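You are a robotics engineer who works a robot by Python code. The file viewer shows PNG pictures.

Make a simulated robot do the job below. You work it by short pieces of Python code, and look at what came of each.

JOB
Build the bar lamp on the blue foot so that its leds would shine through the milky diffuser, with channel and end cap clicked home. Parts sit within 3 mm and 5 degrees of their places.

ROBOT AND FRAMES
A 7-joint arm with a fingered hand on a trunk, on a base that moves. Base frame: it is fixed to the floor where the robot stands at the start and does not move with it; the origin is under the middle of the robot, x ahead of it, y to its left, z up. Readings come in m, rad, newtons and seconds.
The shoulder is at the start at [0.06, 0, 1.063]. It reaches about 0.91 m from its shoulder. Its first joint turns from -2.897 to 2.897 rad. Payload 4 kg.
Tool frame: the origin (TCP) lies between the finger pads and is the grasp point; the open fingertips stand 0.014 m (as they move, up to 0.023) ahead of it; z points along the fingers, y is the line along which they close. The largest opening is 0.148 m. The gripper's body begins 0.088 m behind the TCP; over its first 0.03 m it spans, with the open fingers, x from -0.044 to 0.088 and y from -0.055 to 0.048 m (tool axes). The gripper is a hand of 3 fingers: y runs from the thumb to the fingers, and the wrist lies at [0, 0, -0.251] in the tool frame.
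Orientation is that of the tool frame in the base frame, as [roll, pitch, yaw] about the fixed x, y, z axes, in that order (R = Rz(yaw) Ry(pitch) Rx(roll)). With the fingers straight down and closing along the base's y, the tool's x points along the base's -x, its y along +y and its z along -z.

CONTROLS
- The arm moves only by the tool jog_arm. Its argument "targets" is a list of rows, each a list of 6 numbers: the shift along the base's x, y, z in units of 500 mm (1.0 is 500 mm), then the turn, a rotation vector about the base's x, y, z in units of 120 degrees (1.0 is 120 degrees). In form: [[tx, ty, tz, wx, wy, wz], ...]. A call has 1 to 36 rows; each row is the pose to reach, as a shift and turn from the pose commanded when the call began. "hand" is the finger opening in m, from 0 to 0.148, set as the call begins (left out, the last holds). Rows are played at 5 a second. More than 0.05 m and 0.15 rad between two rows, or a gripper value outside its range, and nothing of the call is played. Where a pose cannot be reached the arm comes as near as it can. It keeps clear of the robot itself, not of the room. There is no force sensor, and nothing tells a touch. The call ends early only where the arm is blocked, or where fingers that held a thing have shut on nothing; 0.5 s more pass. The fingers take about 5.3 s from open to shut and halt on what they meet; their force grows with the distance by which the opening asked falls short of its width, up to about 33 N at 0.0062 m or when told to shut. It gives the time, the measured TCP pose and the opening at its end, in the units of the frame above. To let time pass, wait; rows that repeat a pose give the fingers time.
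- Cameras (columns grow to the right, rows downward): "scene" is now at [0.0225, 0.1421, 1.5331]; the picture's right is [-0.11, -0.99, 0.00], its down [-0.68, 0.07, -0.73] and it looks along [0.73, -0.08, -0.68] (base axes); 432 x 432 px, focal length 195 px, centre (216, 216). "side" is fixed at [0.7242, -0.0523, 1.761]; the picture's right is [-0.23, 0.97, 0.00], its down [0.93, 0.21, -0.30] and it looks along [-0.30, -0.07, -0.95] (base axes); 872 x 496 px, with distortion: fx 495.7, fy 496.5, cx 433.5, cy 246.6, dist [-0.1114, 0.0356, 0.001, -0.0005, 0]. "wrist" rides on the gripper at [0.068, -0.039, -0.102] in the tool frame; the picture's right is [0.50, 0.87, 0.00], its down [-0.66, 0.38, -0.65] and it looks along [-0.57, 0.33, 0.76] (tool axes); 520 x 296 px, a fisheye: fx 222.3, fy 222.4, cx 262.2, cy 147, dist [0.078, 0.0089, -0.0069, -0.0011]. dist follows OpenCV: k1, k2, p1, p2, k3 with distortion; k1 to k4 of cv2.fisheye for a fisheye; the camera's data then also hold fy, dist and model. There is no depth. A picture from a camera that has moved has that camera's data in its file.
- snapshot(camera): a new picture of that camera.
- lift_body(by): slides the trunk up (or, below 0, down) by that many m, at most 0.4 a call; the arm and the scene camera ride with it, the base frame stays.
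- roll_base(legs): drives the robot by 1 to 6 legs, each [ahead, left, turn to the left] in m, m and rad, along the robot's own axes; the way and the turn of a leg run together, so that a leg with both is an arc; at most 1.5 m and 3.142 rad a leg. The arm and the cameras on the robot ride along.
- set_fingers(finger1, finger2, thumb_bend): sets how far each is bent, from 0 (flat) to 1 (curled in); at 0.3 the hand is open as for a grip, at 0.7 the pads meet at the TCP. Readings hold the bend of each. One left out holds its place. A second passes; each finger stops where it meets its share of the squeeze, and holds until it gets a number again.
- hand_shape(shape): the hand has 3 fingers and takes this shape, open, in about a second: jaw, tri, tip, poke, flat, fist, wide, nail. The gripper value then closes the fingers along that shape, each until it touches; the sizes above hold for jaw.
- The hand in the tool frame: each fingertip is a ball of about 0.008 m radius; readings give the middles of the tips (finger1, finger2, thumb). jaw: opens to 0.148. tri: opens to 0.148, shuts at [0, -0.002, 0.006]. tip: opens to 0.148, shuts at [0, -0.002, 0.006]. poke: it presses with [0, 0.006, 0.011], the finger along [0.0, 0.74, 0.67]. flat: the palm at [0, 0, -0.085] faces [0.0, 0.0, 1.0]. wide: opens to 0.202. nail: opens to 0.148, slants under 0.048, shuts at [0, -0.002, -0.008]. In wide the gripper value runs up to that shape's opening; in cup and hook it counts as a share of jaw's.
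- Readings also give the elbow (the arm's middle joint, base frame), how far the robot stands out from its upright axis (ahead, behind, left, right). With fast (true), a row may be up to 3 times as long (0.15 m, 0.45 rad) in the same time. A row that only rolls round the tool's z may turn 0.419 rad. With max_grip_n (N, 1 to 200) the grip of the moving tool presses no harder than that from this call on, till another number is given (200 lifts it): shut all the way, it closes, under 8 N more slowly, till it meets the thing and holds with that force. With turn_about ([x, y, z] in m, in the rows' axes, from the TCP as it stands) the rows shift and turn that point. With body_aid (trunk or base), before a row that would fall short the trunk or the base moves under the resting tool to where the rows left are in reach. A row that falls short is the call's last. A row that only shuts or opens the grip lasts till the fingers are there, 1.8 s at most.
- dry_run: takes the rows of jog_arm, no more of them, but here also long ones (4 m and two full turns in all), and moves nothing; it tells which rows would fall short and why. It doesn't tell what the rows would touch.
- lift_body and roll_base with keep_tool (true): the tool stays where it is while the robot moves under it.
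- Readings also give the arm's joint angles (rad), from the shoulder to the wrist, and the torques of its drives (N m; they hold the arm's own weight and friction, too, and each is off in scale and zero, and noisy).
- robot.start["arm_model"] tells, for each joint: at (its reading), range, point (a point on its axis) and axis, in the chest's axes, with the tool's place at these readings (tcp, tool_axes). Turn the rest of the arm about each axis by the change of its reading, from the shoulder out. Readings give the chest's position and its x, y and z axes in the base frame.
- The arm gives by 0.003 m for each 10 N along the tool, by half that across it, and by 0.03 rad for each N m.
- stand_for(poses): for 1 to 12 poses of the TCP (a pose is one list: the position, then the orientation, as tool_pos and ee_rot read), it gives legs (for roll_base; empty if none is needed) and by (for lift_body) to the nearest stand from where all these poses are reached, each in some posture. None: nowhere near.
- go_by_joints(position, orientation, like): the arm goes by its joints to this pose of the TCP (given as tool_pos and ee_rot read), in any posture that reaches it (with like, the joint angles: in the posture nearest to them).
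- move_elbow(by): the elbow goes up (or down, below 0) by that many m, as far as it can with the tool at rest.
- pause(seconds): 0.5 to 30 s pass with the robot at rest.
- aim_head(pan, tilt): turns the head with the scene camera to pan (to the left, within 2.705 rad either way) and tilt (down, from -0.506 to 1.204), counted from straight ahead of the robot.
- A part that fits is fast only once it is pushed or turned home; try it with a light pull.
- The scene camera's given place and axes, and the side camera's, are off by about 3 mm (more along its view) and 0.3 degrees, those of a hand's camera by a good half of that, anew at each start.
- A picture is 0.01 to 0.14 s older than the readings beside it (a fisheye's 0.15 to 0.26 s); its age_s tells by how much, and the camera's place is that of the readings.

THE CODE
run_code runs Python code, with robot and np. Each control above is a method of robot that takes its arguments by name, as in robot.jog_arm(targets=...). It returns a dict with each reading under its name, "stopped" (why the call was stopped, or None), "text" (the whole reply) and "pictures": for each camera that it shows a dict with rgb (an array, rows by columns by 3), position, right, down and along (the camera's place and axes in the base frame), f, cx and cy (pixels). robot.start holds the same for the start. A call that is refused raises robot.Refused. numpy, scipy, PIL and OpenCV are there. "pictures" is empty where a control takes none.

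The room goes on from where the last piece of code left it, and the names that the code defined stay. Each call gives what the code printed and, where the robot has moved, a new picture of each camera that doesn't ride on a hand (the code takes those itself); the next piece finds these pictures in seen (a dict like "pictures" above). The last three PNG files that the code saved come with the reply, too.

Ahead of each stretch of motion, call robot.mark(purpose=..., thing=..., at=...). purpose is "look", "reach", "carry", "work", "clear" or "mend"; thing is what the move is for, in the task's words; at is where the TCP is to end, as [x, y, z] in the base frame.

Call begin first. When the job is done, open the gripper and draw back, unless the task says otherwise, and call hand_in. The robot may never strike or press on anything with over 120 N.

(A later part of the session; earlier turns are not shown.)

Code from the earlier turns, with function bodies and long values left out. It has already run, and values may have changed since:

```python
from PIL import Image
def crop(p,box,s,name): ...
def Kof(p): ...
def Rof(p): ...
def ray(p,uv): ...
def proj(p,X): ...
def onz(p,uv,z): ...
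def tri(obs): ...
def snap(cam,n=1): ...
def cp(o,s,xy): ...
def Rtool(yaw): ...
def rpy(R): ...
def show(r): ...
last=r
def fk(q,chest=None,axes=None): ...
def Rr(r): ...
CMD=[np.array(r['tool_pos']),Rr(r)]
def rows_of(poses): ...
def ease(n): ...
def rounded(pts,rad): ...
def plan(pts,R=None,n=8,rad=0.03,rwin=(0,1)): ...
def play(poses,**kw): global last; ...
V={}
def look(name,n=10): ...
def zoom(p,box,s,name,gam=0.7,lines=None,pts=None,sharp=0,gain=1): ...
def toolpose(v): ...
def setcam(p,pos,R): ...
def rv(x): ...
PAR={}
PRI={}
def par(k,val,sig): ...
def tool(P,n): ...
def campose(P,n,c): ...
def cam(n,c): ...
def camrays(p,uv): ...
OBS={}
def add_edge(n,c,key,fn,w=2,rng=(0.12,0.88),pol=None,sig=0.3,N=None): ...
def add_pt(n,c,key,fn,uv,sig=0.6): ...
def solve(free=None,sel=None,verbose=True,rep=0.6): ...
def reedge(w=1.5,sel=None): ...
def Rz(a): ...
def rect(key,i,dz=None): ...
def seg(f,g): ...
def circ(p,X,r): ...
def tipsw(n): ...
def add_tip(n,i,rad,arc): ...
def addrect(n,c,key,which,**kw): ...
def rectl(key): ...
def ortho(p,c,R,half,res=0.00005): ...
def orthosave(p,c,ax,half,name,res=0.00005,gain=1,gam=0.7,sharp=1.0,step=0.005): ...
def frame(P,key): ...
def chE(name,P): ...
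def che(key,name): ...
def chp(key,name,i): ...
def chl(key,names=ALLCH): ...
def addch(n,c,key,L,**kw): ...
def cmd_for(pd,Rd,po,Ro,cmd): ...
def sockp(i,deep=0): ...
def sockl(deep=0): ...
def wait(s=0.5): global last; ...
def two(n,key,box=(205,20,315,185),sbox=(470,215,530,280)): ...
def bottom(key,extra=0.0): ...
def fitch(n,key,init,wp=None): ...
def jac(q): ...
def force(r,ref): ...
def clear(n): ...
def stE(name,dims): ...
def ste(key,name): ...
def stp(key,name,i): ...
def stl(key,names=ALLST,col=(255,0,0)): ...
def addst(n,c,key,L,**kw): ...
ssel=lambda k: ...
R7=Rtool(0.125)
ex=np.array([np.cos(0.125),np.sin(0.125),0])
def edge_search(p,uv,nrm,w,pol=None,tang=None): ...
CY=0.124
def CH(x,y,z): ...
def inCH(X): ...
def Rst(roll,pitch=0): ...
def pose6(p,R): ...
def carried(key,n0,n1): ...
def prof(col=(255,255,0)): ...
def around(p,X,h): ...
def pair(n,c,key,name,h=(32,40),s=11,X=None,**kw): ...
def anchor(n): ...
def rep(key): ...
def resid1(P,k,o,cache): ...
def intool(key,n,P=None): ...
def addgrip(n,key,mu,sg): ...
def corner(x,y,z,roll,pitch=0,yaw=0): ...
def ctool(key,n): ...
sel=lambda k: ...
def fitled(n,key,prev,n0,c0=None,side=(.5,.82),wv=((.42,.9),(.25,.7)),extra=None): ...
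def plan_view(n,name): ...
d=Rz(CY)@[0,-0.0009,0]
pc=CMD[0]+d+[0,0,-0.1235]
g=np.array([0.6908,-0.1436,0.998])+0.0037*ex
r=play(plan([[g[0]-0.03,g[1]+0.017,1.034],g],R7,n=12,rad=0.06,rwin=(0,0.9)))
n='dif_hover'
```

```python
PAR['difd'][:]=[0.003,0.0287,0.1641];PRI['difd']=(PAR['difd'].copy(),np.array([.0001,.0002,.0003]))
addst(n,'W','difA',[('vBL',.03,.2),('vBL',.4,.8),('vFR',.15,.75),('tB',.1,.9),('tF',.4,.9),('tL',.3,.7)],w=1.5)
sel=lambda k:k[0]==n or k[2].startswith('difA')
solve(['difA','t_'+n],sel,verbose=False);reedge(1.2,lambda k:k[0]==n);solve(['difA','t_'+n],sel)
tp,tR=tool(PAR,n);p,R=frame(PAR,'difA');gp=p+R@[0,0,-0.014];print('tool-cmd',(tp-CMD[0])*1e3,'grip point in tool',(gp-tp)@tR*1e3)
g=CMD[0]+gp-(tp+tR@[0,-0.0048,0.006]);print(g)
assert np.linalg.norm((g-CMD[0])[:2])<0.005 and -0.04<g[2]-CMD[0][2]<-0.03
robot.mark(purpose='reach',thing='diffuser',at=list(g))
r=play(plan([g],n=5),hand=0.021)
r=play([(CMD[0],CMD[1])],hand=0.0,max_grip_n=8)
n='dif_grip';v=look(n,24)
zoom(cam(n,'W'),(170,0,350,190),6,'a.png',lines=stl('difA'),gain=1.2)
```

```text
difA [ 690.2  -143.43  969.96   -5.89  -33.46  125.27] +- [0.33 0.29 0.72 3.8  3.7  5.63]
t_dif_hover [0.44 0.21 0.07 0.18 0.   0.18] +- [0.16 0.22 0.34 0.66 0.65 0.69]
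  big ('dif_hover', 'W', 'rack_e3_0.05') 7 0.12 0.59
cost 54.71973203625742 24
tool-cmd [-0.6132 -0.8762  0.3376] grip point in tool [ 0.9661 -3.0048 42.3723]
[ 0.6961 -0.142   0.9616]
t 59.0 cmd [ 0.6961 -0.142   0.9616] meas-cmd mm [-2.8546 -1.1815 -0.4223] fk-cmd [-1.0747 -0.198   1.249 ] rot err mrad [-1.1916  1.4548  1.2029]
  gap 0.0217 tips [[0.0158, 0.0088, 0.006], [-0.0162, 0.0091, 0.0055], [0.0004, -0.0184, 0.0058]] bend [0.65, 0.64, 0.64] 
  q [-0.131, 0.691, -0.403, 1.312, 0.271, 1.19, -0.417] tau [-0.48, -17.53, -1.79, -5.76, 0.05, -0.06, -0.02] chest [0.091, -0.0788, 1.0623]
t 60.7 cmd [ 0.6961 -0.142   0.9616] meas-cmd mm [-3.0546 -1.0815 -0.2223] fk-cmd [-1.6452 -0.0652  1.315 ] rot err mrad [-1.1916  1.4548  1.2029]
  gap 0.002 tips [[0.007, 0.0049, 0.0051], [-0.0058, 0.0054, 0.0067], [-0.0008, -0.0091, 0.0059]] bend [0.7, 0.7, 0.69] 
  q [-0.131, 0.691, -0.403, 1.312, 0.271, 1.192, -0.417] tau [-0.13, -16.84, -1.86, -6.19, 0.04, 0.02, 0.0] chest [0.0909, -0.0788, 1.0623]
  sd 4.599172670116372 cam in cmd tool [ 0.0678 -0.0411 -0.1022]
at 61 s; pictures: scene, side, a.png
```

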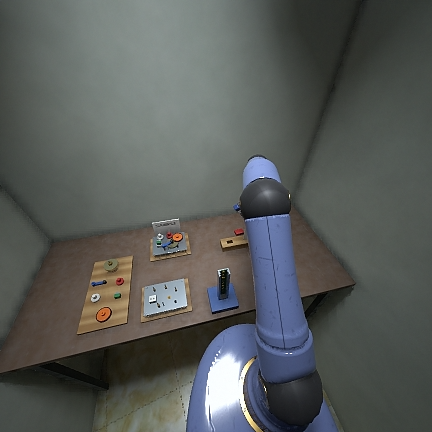

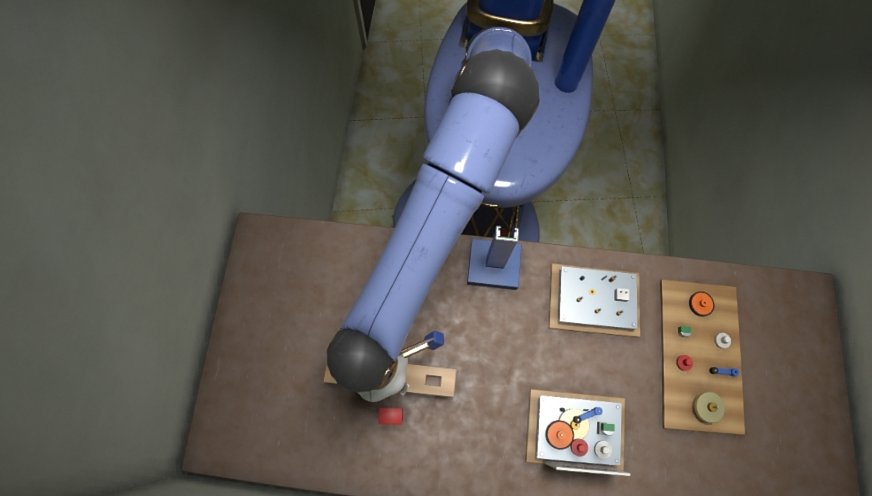

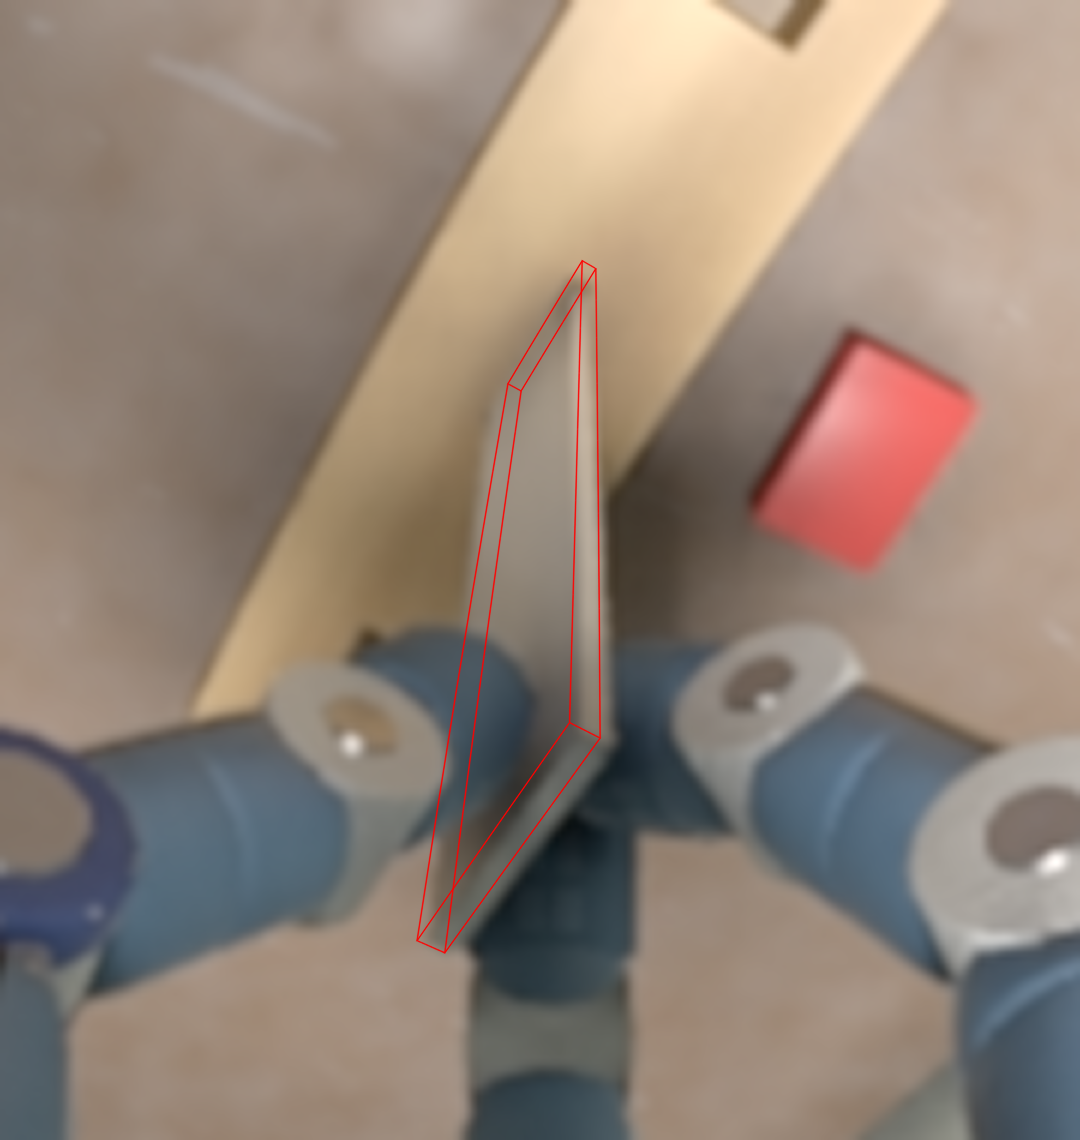

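```python
tp,tR=tool(PAR,n)
par('difB',PAR['difA']+[0.001,0,0,0,0.008,0],[.01]*3+[.2]*3);print(intool('difB',n))
HOLD=dict(c=stp('difB','bM',1)(PAR),R=frame(PAR,'difB')[1],cmd=V[n]['cmd'])
pc,Rc=corner(-4,9.6,9,10.5,-0.8,0.2)
c0=CMD[0].copy();up=[(c0+[0,0,z],CMD[1]) for z in (0.003,0.011,0.024,0.042)]
CMD[0]=up[-1][0]
Pp=plan([CMD[0]+[0,0,0.07],[0.58,-0.09,1.178],pc+[0.004,-0.004,0.016],pc],Rc,n=400,rad=[0.05,0.08,0.03],rwin=(0.08,0.9));CMD[0]=c0
ps=up+[Pp[i] for i in (62,95,124,151,177,202,227,252,277,302,327,351,375,399)]
cl=(HOLD['c']-CMD[0])@CMD[1];print(np.array([inCH(p+R@cl) for p,R in ps]).round(0).tolist(),np.linalg.norm(np.diff([p for p,R in ps],axis=0),axis=1))
robot.mark(purpose='carry',thing='diffuser',at=list(pc))
r=play(ps+[ps[-1]])
n='dif_o1';v=look(n,40);anchor(n)
pi,Ri=intool('difB','dif_grip');tp,tR=tool(PAR,n);par('difC',pose6(tp+tR@pi,tR@Ri),[.01]*3+[.2]*3);rep('difC')
ims=[]
for L in (None,stl('difC')+prof()): zoom(cam(n,'W'),(215,10,305,175),7,'a.png',lines=L,gain=1.4);ims.append(np.array(Image.open('a.png')))
Image.fromarray(np.hstack(ims)).save('a.png')
pair(n,'W','difC','b.png',gain=1.4,sharp=1);pair(n,'S','difC','c.png',X=CH(0,5,30),gain=1.2)
```

```text
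(array([-0.0003, -0.0025, -0.0084]), array([[-0.0015,  1.    ,  0.0075],
       [ 0.9996,  0.0017, -0.0267],
       [-0.0267,  0.0075, -0.9996]]))
[[240.0, -164.0, -187.0], [240.0, -164.0, -179.0], [240.0, -164.0, -166.0], [240.0, -164.0, -148.0], [240.0, -164.0, -123.0], [235.0, -163.0, -92.0], [220.0, -156.0, -61.0], [195.0, -144.0, -35.0], [167.0, -130.0, -10.0], [138.0, -113.0, 9.0], [108.0, -91.0, 21.0], [80.0, -68.0, 25.0], [54.0, -45.0, 25.0], [32.0, -26.0, 25.0], [14.0, -10.0, 25.0], [2.0, 3.0, 20.0], [-3.0, 8.0, 12.0], [-4.0, 10.0, 9.0]] [0.008  0.013  0.018  0.025  0.0314 0.036  0.0391 0.0409 0.0407 0.0405 0.0388 0.0356 0.031  0.0252 0.0177 0.0108 0.0037]
t 64.8 cmd [0.4302 0.0271 1.1602] meas-cmd mm [-2.7044 -1.0574  0.3304] fk-cmd [-2.3776 -0.5077  1.0257] rot err mrad [-0.8157  0.2068  2.5051]
  gap 0.0029 tips [[0.0065, 0.0047, 0.0049], [-0.0061, 0.0041, 0.0059], [-0.0005, -0.0105, 0.0063]] bend [0.7, 0.7, 0.69] 
  q [-0.71, -0.15, -0.183, 1.81, -0.185, 1.559, 0.414] tau [0.04, -5.84, 0.05, -6.36, -0.03, 0.05, -0.06] chest [0.0907, -0.0788, 1.0628]
  sd 4.468006037952339 cam in cmd tool [ 0.0662 -0.0413 -0.1014]
corners in channel mm: L [-2.6   9.43  9.02] R [ -2.56 -18.8   14.22] top [ -5.4  25.  173. ] roll,pitch,yaw deg [10.38 -0.97  0.08]
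at 65 s; pictures: scene, side, a.png, b.png, c.png
```

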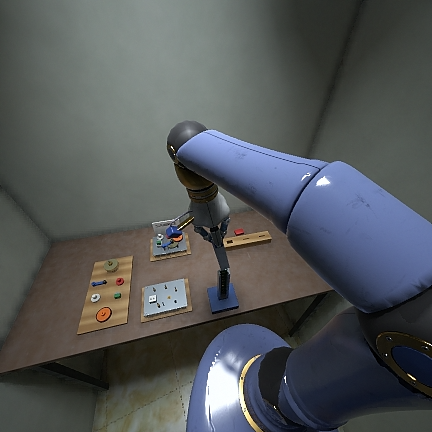

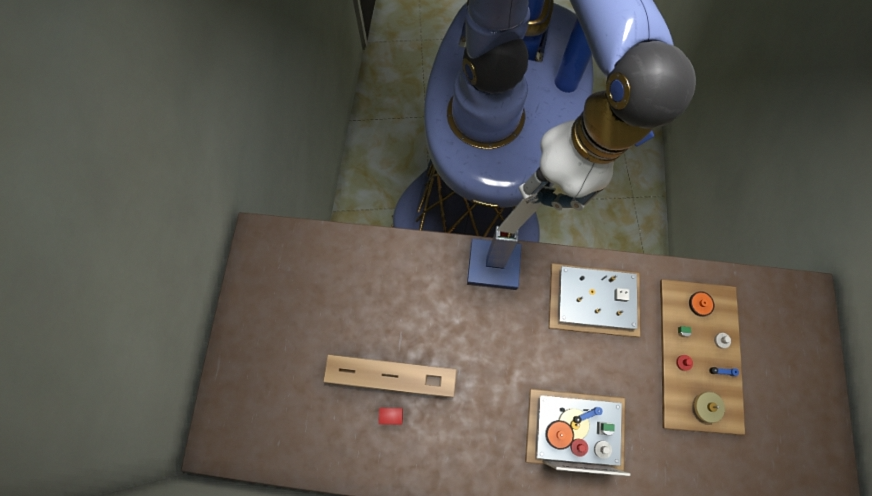

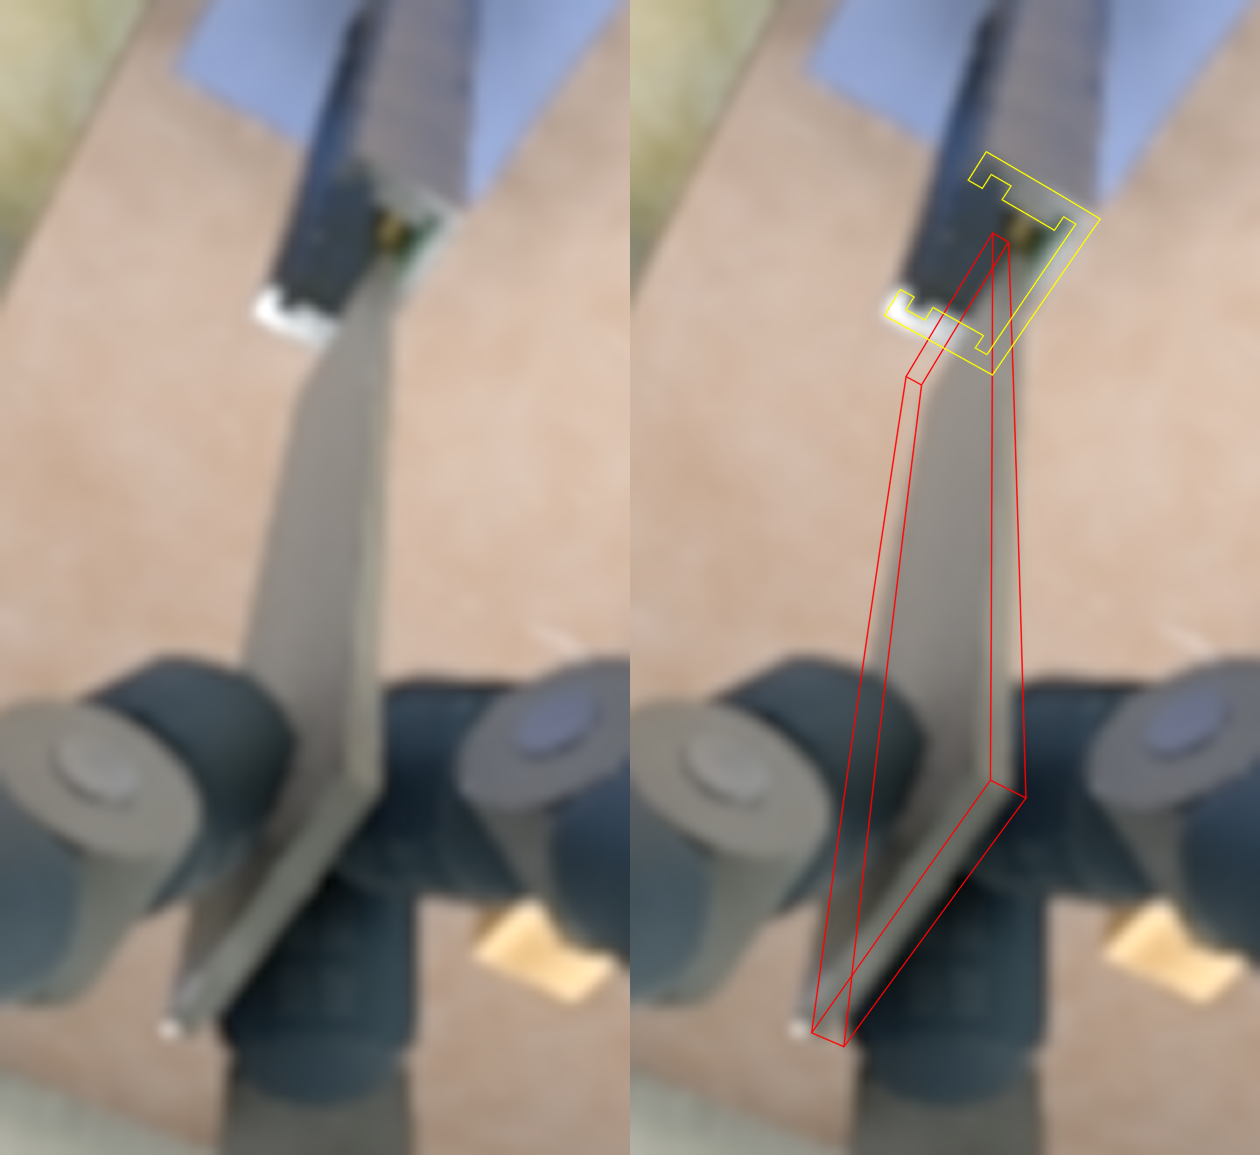

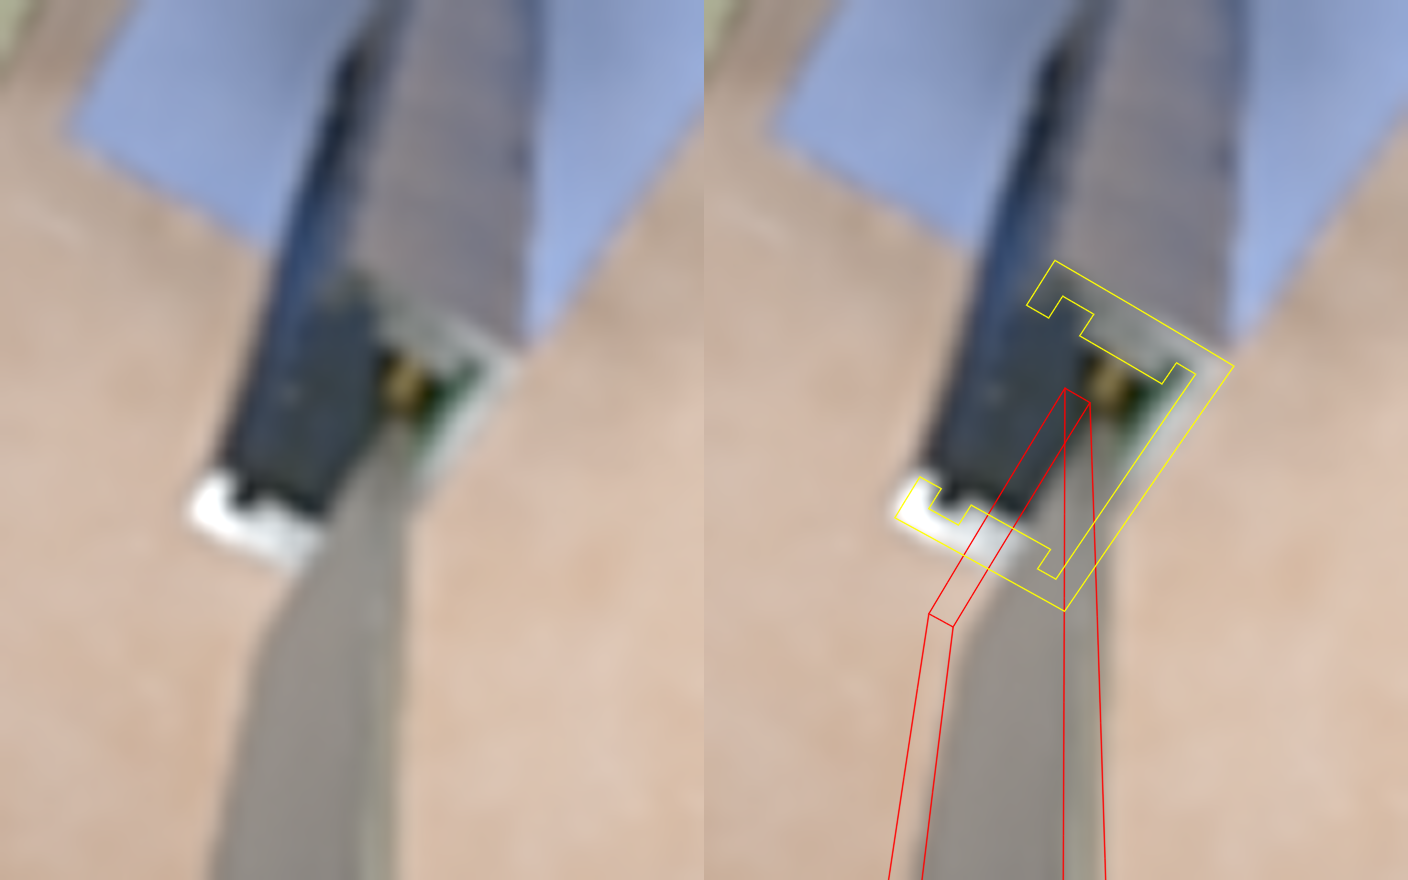

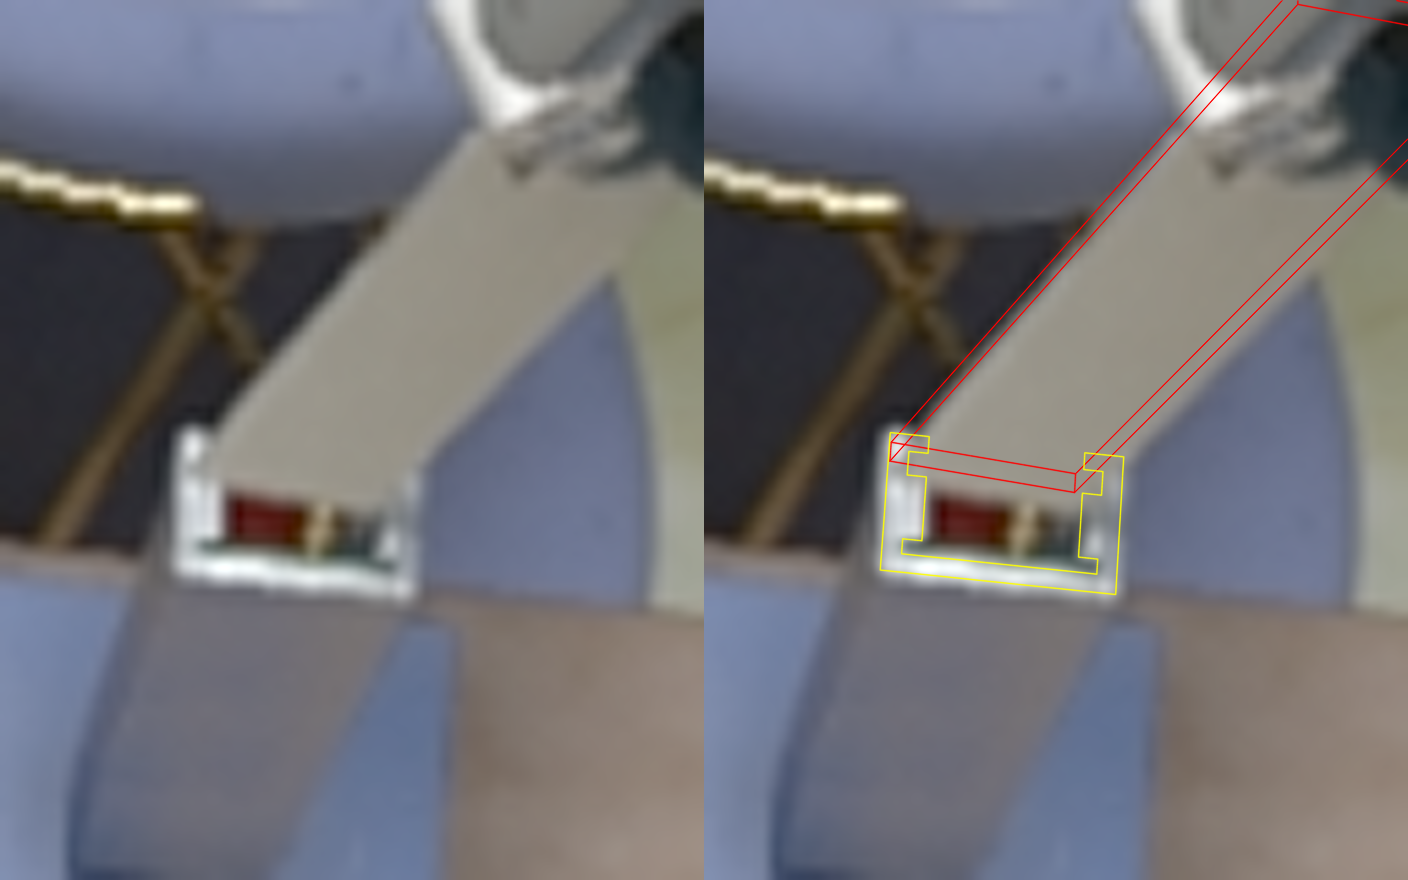

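```python
def anchor(n):
    tool(PAR,n);sel=lambda k:k[0]==n and k[1]=='W' and k[2].startswith(('foot','chH'))
    addrect(n,'W','foot',[(0,.03,.3),(2,.25,.9),(3,.65,.95)],pol=[-1,0.3,1.6],w=2.5)
    addch(n,'W','chH',[('tR',.05,.3),('vFR',.04,.35),('vBL',.08,.8),('tL',.5,.95),('tB',.6,.95)],sig=0.3,w=2)
    solve(['t_'+n],sel,verbose=False);reedge(1.5,sel);solve(['t_'+n],sel,verbose=False)
def fitdif(n,key,prev,n0,c0=None,side=(.45,.85),bot=True,top=None):
    clear(n);anchor(n);pi,Ri=intool(prev,n0);tp,tR=tool(PAR,n)
    if top is not None: pi=np.array(top)*1e-3
    par(key,pose6(tp+tR@pi,tR@Ri),[.01]*3+[.2]*3);print('rigid:',end=' ');rep(key)
    if c0 is not None:
        d=(CH(c0[0],c0[1],0)-stp(key,'bM',1)(PAR))/0.164;PAR[key][3]+=d[1];PAR[key][4]-=d[0]
    addst(n,'W',key,[('vFR',.45,.93),('vFR',.01,.07),('vBL',.25,.6),('vBL',.01,.09),'tB'],w=2.2)
    addst(n,'S',key,[('vFR',)+side,('vBL',side[0]+.1,side[1])],w=2)
    if bot: addst(n,'W',key,[('bF',.5,.9)],w=2);addst(n,'S',key,[('bB',.25,.6)],w=2)
    addgrip(n,key,pi*1e3,np.array([.7,.8,.7]));sel=lambda k:k[0]==n
    solve([key,'t_'+n],sel,verbose=False);reedge(1.5,sel);solve([key,'t_'+n],sel);rep(key);ctool(key,n)
def resl(n):
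    print([(k[1],k[2],float(resid1(PAR,k,o,{}).mean().round(2))) for k,o in OBS.items() if k[0]==n])
fitdif(n,'difC','difB','dif_grip',c0=(1.3,9.2),top=(-0.3,-3.6,-8.6));resl(n);print(intool('difC',n))
pair(n,'W','difC','b.png',gain=1.4,sharp=1);pair(n,'S','difC','c.png',X=CH(0,5,30),gain=1.2)
sv={k:PAR[k].copy() for k in PAR};PRI['difd'][1][2]=0.01
solve(['difC','t_'+n,'difd'],lambda k:k[0]==n);rep('difC');PAR.update(sv);PRI['difd'][1][2]=0.0003
```

```text
no edge dif_o1 W chH_tR_0.05
no edge dif_o1 W chH_tB_0.60
rigid: corners in channel mm: L [-3.69  9.25  9.26] R [ -3.65 -18.98  14.45] top [ -6.5  24.8 173.2] roll,pitch,yaw deg [10.37 -0.97  0.07]
difC [ 424.77   26.92 1169.5  -172.45  -72.4   131.31] +- [0.28 0.44 0.47 4.01 1.98 5.08]
t_dif_o1 [ 0.83  0.52  0.23  0.41 -0.72 -0.07] +- [0.2  0.22 0.35 0.63 0.62 0.7 ]
cost 38.76604468943053 16
corners in channel mm: L [ 1.35 10.   10.07] R [  1.43 -18.24  15.22] top [ -6.8  25.3 173.9] roll,pitch,yaw deg [10.26 -2.88  0.16]
   corner in tool [ 13.24   5.81 154.68] t 64.8 tool-cmd [-1.32 -1.04  0.2 ] [-0.5  0.1  2.3]
[('W', 'foot_e0_0.03', -0.05), ('W', 'foot_e2_0.25', 0.25), ('W', 'foot_e3_0.65', -0.17), ('W', 'chH_vFR_0.04', 0.3), ('W', 'chH_vBL_0.08', -0.33), ('W', 'chH_tL_0.50', -0.28), ('W', 'difC_vFR_0.45', 0.05), ('W', 'difC_vFR_0.01', -0.06), ('W', 'difC_vBL_0.25', -0.47), ('W', 'difC_vBL_0.01', 0.13), ('W', 'difC_tB_0.15', 0.03), ('S', 'difC_vFR_0.45', -0.03), ('S', 'difC_vBL_0.55', -0.25), ('W', 'difC_bF_0.50', 0.13), ('S', 'difC_bB_0.25', -0.05), ('G', 'grip', -0.03)]
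(array([-0.0002, -0.0041, -0.0092]), array([[ 0.0001,  1.    ,  0.0056],
       [ 0.9982,  0.0002, -0.0601],
       [-0.0601,  0.0056, -0.9982]]))
difC [ 424.91   26.76 1169.24 -171.86  -71.98  130.84] +- [0.34 0.49 0.61 4.13 2.1  6.4 ]
t_dif_o1 [ 0.89  0.5   0.15  0.39 -0.68 -0.07] +- [0.22 0.22 0.38 0.63 0.62 0.7 ]
difd [  3.   28.7 163.4] +- [0.09 0.19 1.02]
cost 38.256734080691814 16
corners in channel mm: L [ 1.39 10.05 10.48] R [  1.46 -18.19  15.61] top [ -6.7  25.1 173.6] roll,pitch,yaw deg [10.22 -2.86  0.13]
at 65 s; pictures: b.png, c.png
```

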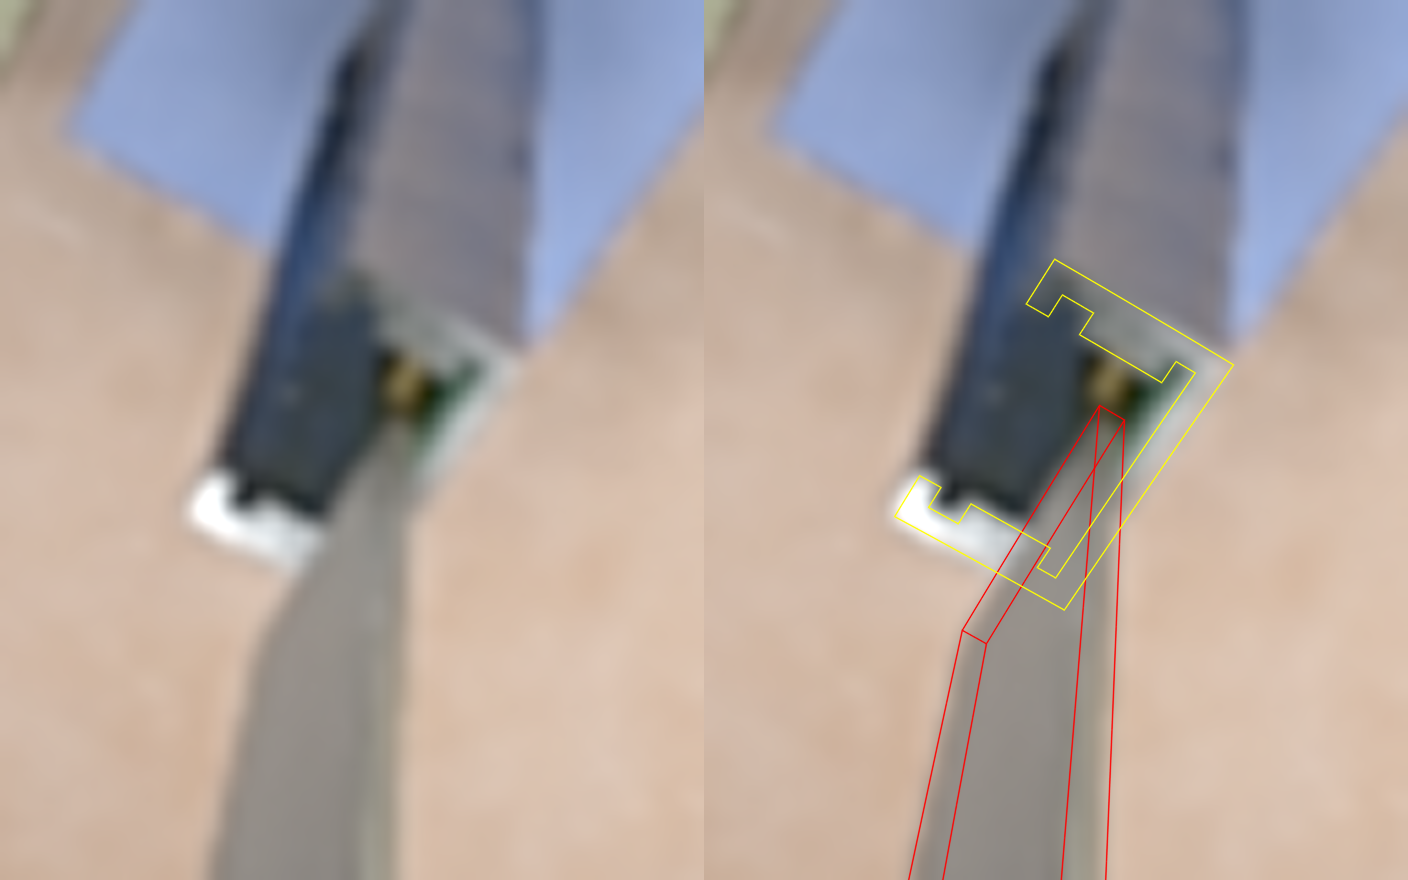

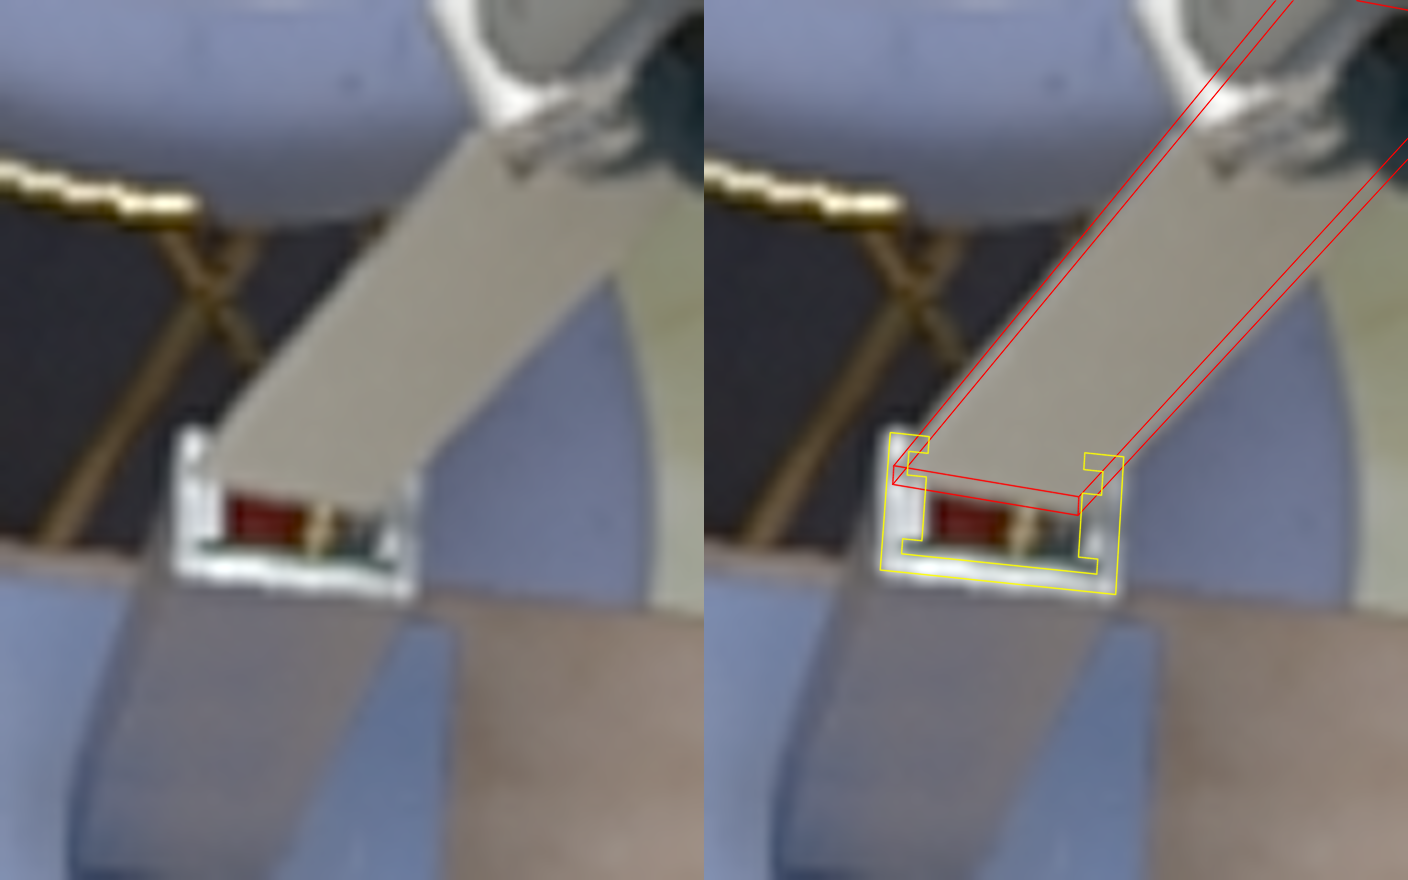

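```python
HOLD=dict(c=stp('difC','bM',1)(PAR),R=frame(PAR,'difC')[1],cmd=V[n]['cmd']);REF=dict(last)
ps=[corner(1.35-6.85*min(1,u*1.4),10-0.2*u,10.1-13.2*u,10.26+0.74*u,-2.88+1.9*u,0.16) for u in ease(6)];ps.append(ps[-1])
robot.mark(purpose='carry',thing='diffuser',at=list(ps[-1][0]))
r=play(ps);force(r,REF)
n='dif_o2';v=look(n,40)
fitdif(n,'difD','difC','dif_o1');resl(n)
pair(n,'W','difD','b.png',gain=1.4,sharp=1);pair(n,'S','difD','c.png',X=CH(0,5,30),gain=1.2);plan_view(n,'a.png')
```

```text
t 66.3 cmd [0.4282 0.0284 1.1468] meas-cmd mm [-1.4134  0.7791 -0.1275] fk-cmd [-2.0067 -0.2565 -0.1161] rot err mrad [ 3.2025 -2.5196  3.6436]
  gap 0.0029 tips [[0.0066, 0.0044, 0.0053], [-0.0061, 0.0041, 0.0059], [-0.0005, -0.0105, 0.0063]] bend [0.7, 0.7, 0.69] 
  q [-0.707, -0.129, -0.183, 1.836, -0.175, 1.543, 0.421] tau [-0.15, -5.75, 0.17, -6.16, -0.13, 0.06, -0.01] chest [0.0908, -0.0787, 1.0628]
  force on tool N [-0.   0.2  0.4]
  sd 4.1987966883277235 cam in cmd tool [ 0.0663 -0.0405 -0.1024]
rigid: corners in channel mm: L [-5.05 10.71 -3.05] R [ -5.03 -17.49   2.3 ] top [ -8.2  27.2 160.8] roll,pitch,yaw deg [10.68 -1.1   0.03]
difD [ 423.79   28.84 1156.04 -183.61  -41.14  122.59] +- [0.26 0.44 0.47 3.98 1.95 5.09]
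t_dif_o2 [-0.03 -0.48  0.12  0.09  0.3  -0.24] +- [0.18 0.22 0.33 0.64 0.62 0.7 ]
  big ('dif_o2', 'W', 'chH_vFR_0.04') 11 0.53 0.36
  big ('dif_o2', 'W', 'chH_tL_0.50') 3 -0.66 0.1
  big ('dif_o2', 'W', 'difD_vBL_0.25') 17 -0.45 0.4
cost 45.74101186576609 18
corners in channel mm: L [-4.58 10.84 -3.46] R [ -4.67 -17.36   1.88] top [ -7.6  27.3 160.4] roll,pitch,yaw deg [10.67 -1.03 -0.18]
   corner in tool [ 13.37   6.14 154.88] t 66.3 tool-cmd [-1.01 -0.71  0.2 ] [ 4.  -0.8  3.7]
[('W', 'foot_e0_0.03', 0.17), ('W', 'foot_e2_0.25', 0.05), ('W', 'foot_e3_0.65', -0.36), ('W', 'chH_tR_0.05', 0.01), ('W', 'chH_vFR_0.04', 0.53), ('W', 'chH_vBL_0.08', -0.08), ('W', 'chH_tL_0.50', -0.66), ('W', 'chH_tB_0.60', -0.05), ('W', 'difD_vFR_0.45', -0.05), ('W', 'difD_vFR_0.01', -0.03), ('W', 'difD_vBL_0.25', -0.45), ('W', 'difD_vBL_0.01', 0.13), ('W', 'difD_tB_0.15', 0.05), ('S', 'difD_vFR_0.45', -0.02), ('S', 'difD_vBL_0.55', -0.25), ('W', 'difD_bF_0.50', -0.01), ('S', 'difD_bB_0.25', 0.18), ('G', 'grip', 0.02)]
at 66 s; pictures: scene, side, b.png, c.png, a.png
```

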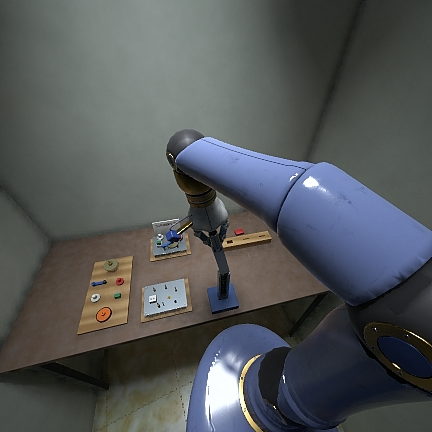

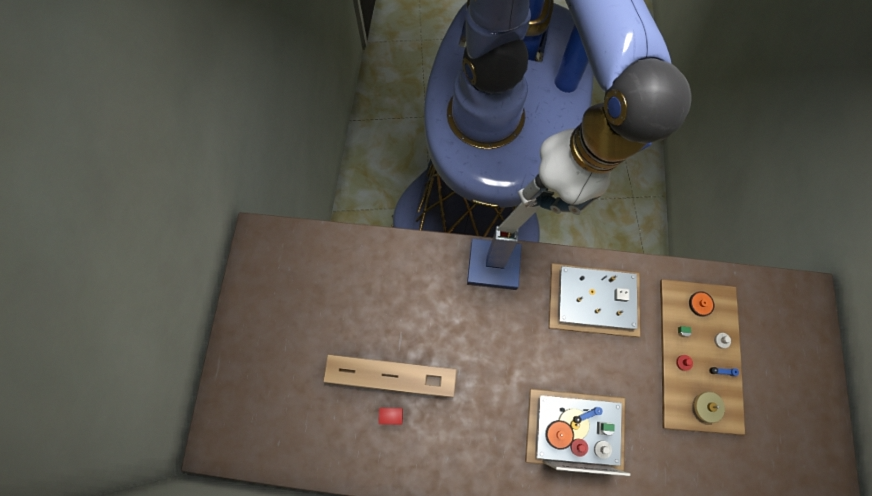

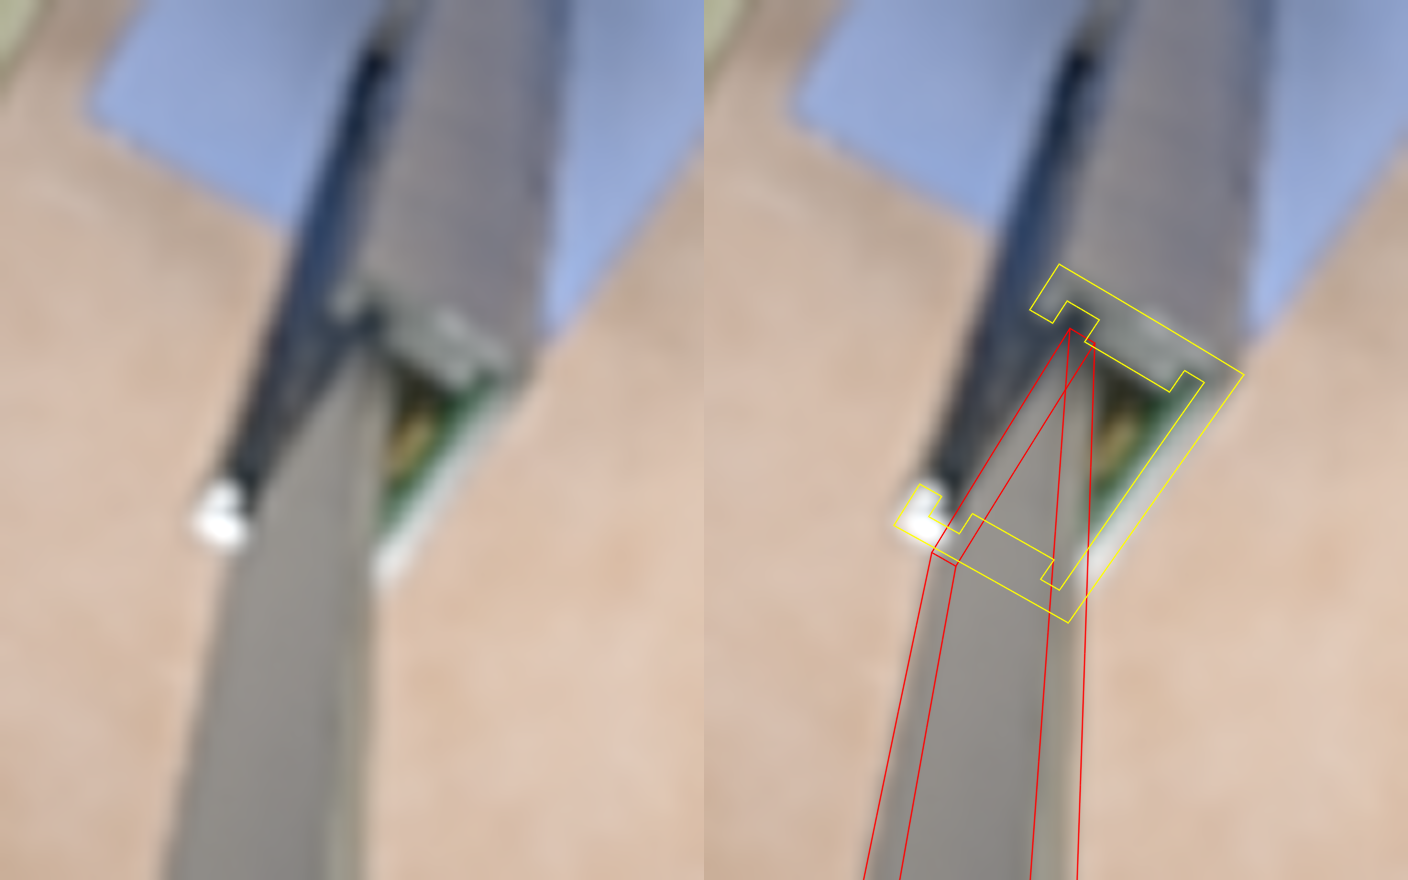

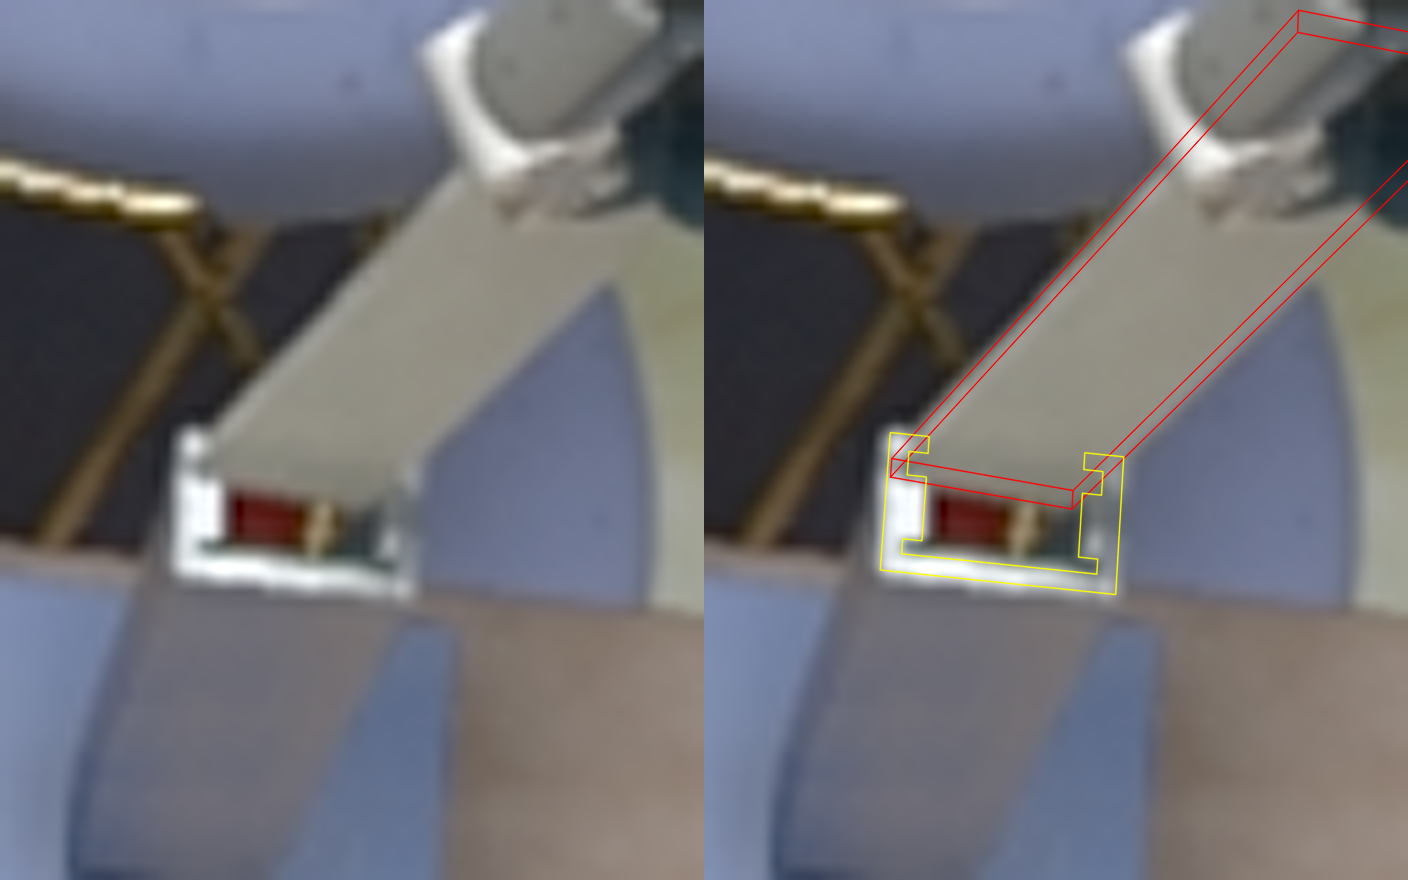

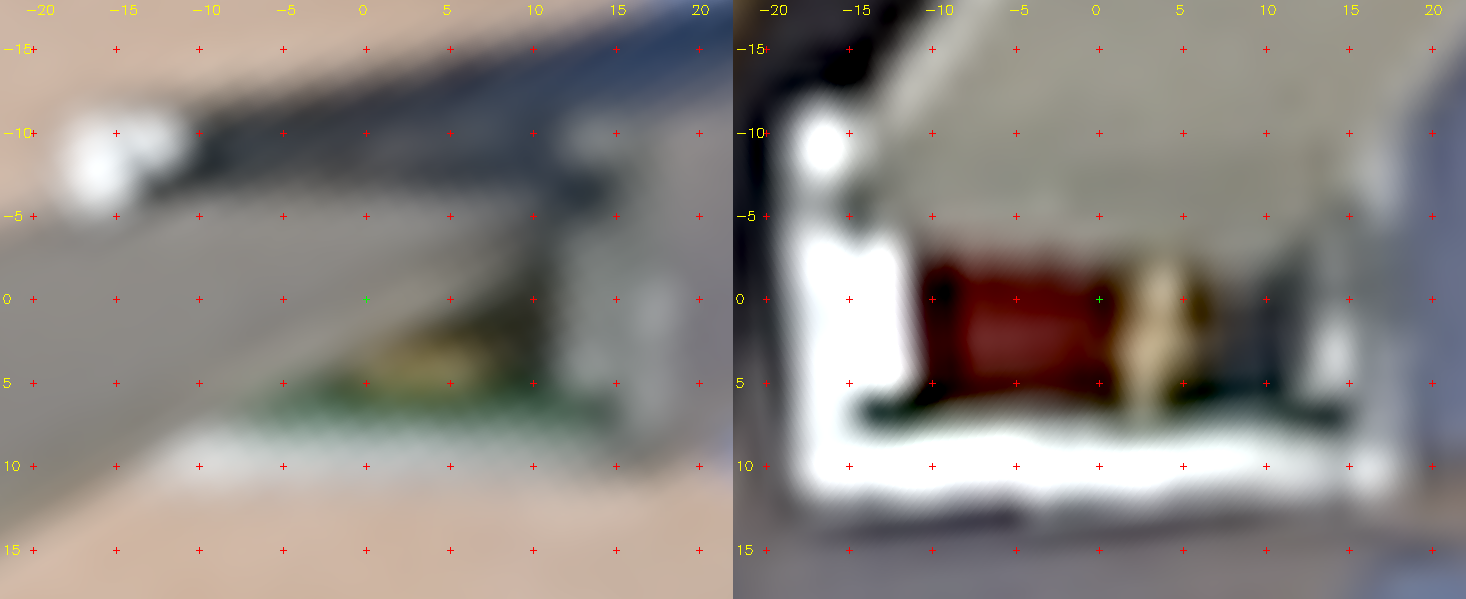

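```python
HOLD=dict(c=stp('difD','bM',1)(PAR),R=frame(PAR,'difD')[1],cmd=V[n]['cmd'])
o=(10.67,-1.03,0.25)
ps=[corner(x,y,z,*o) for x,y,z in [(-5.1,12.3,-3.45),(-5.8,13.3,-3.5),(-6.5,13.6,-3.5),(-7.2,13.8,-3.5),(-7.9,14.0,-3.6),(-8.4,14.5,-3.7),(-7.6,15.4,-3.9),(-6.9,15.6,-3.9),(-6.8,15.6,-3.9)]]
robot.mark(purpose='carry',thing='diffuser',at=list(ps[-1][0]))
r=play(ps);force(r,REF)
n='dif_o3';v=look(n,40)
fitdif(n,'difE','difD','dif_o2',c0=(-6.5,14));resl(n)
pair(n,'W','difE','b.png',gain=1.4,sharp=1);pair(n,'S','difE','c.png',X=CH(0,5,30),gain=1.2);plan_view(n,'a.png')
```

```text
t 68.2 cmd [0.4254 0.0327 1.1464] meas-cmd mm [-1.7215  0.8849  0.0988] fk-cmd [-1.3728 -0.1943  1.0379] rot err mrad [ 2.1962 -2.9398 -0.4338]
  gap 0.0029 tips [[0.0066, 0.0044, 0.0053], [-0.0061, 0.0041, 0.0059], [-0.0005, -0.0105, 0.0063]] bend [0.7, 0.7, 0.69] 
  q [-0.712, -0.129, -0.173, 1.834, -0.173, 1.546, 0.435] tau [0.27, -5.38, -0.07, -6.57, -0.12, 0.03, -0.03] chest [0.0908, -0.0788, 1.0628]
  force on tool N [-0.5  0.2  0.1]
  sd 4.50402887403139 cam in cmd tool [ 0.0675 -0.0398 -0.1028]
no edge dif_o3 W chH_tB_0.60
rigid: corners in channel mm: L [-7.01 16.13 -3.59] R [ -7.11 -12.07   1.75] top [-10.1  32.6 160.3] roll,pitch,yaw deg [10.67 -1.06 -0.2 ]
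difE [ 420.91   33.76 1155.52 -191.76  -41.18  124.43] +- [0.27 0.44 0.48 3.97 1.95 5.11]
t_dif_o3 [-0.18 -0.39  0.04 -0.03  0.11 -0.19] +- [0.2  0.22 0.34 0.63 0.62 0.7 ]
  big ('dif_o3', 'W', 'chH_tR_0.05') 2 0.37 0.99
  big ('dif_o3', 'W', 'chH_tL_0.50') 5 -0.41 0.59
cost 52.9100264361311 17
corners in channel mm: L [-7.02 14.75 -3.84] R [ -7.06 -13.4    1.73] top [ -9.8  32.5 159.9] roll,pitch,yaw deg [11.12 -0.98 -0.07]
   corner in tool [ 12.04   6.01 155.24] t 68.2 tool-cmd [-1.22 -0.02  0.35] [ 2.9 -1.6 -0.6]
[('W', 'foot_e0_0.03', 0.05), ('W', 'foot_e2_0.25', 0.13), ('W', 'foot_e3_0.65', -0.15), ('W', 'chH_tR_0.05', 0.37), ('W', 'chH_vFR_0.04', 0.5), ('W', 'chH_vBL_0.08', -0.03), ('W', 'chH_tL_0.50', -0.41), ('W', 'difE_vFR_0.45', 0.06), ('W', 'difE_vFR_0.01', -0.06), ('W', 'difE_vBL_0.25', -0.4), ('W', 'difE_vBL_0.01', 0.15), ('W', 'difE_tB_0.15', 0.03), ('S', 'difE_vFR_0.45', 0.04), ('S', 'difE_vBL_0.55', -0.2), ('W', 'difE_bF_0.50', -0.06), ('S', 'difE_bB_0.25', 0.15), ('G', 'grip', 0.01)]
at 68 s; pictures: scene, side, b.png, c.png, a.png
```

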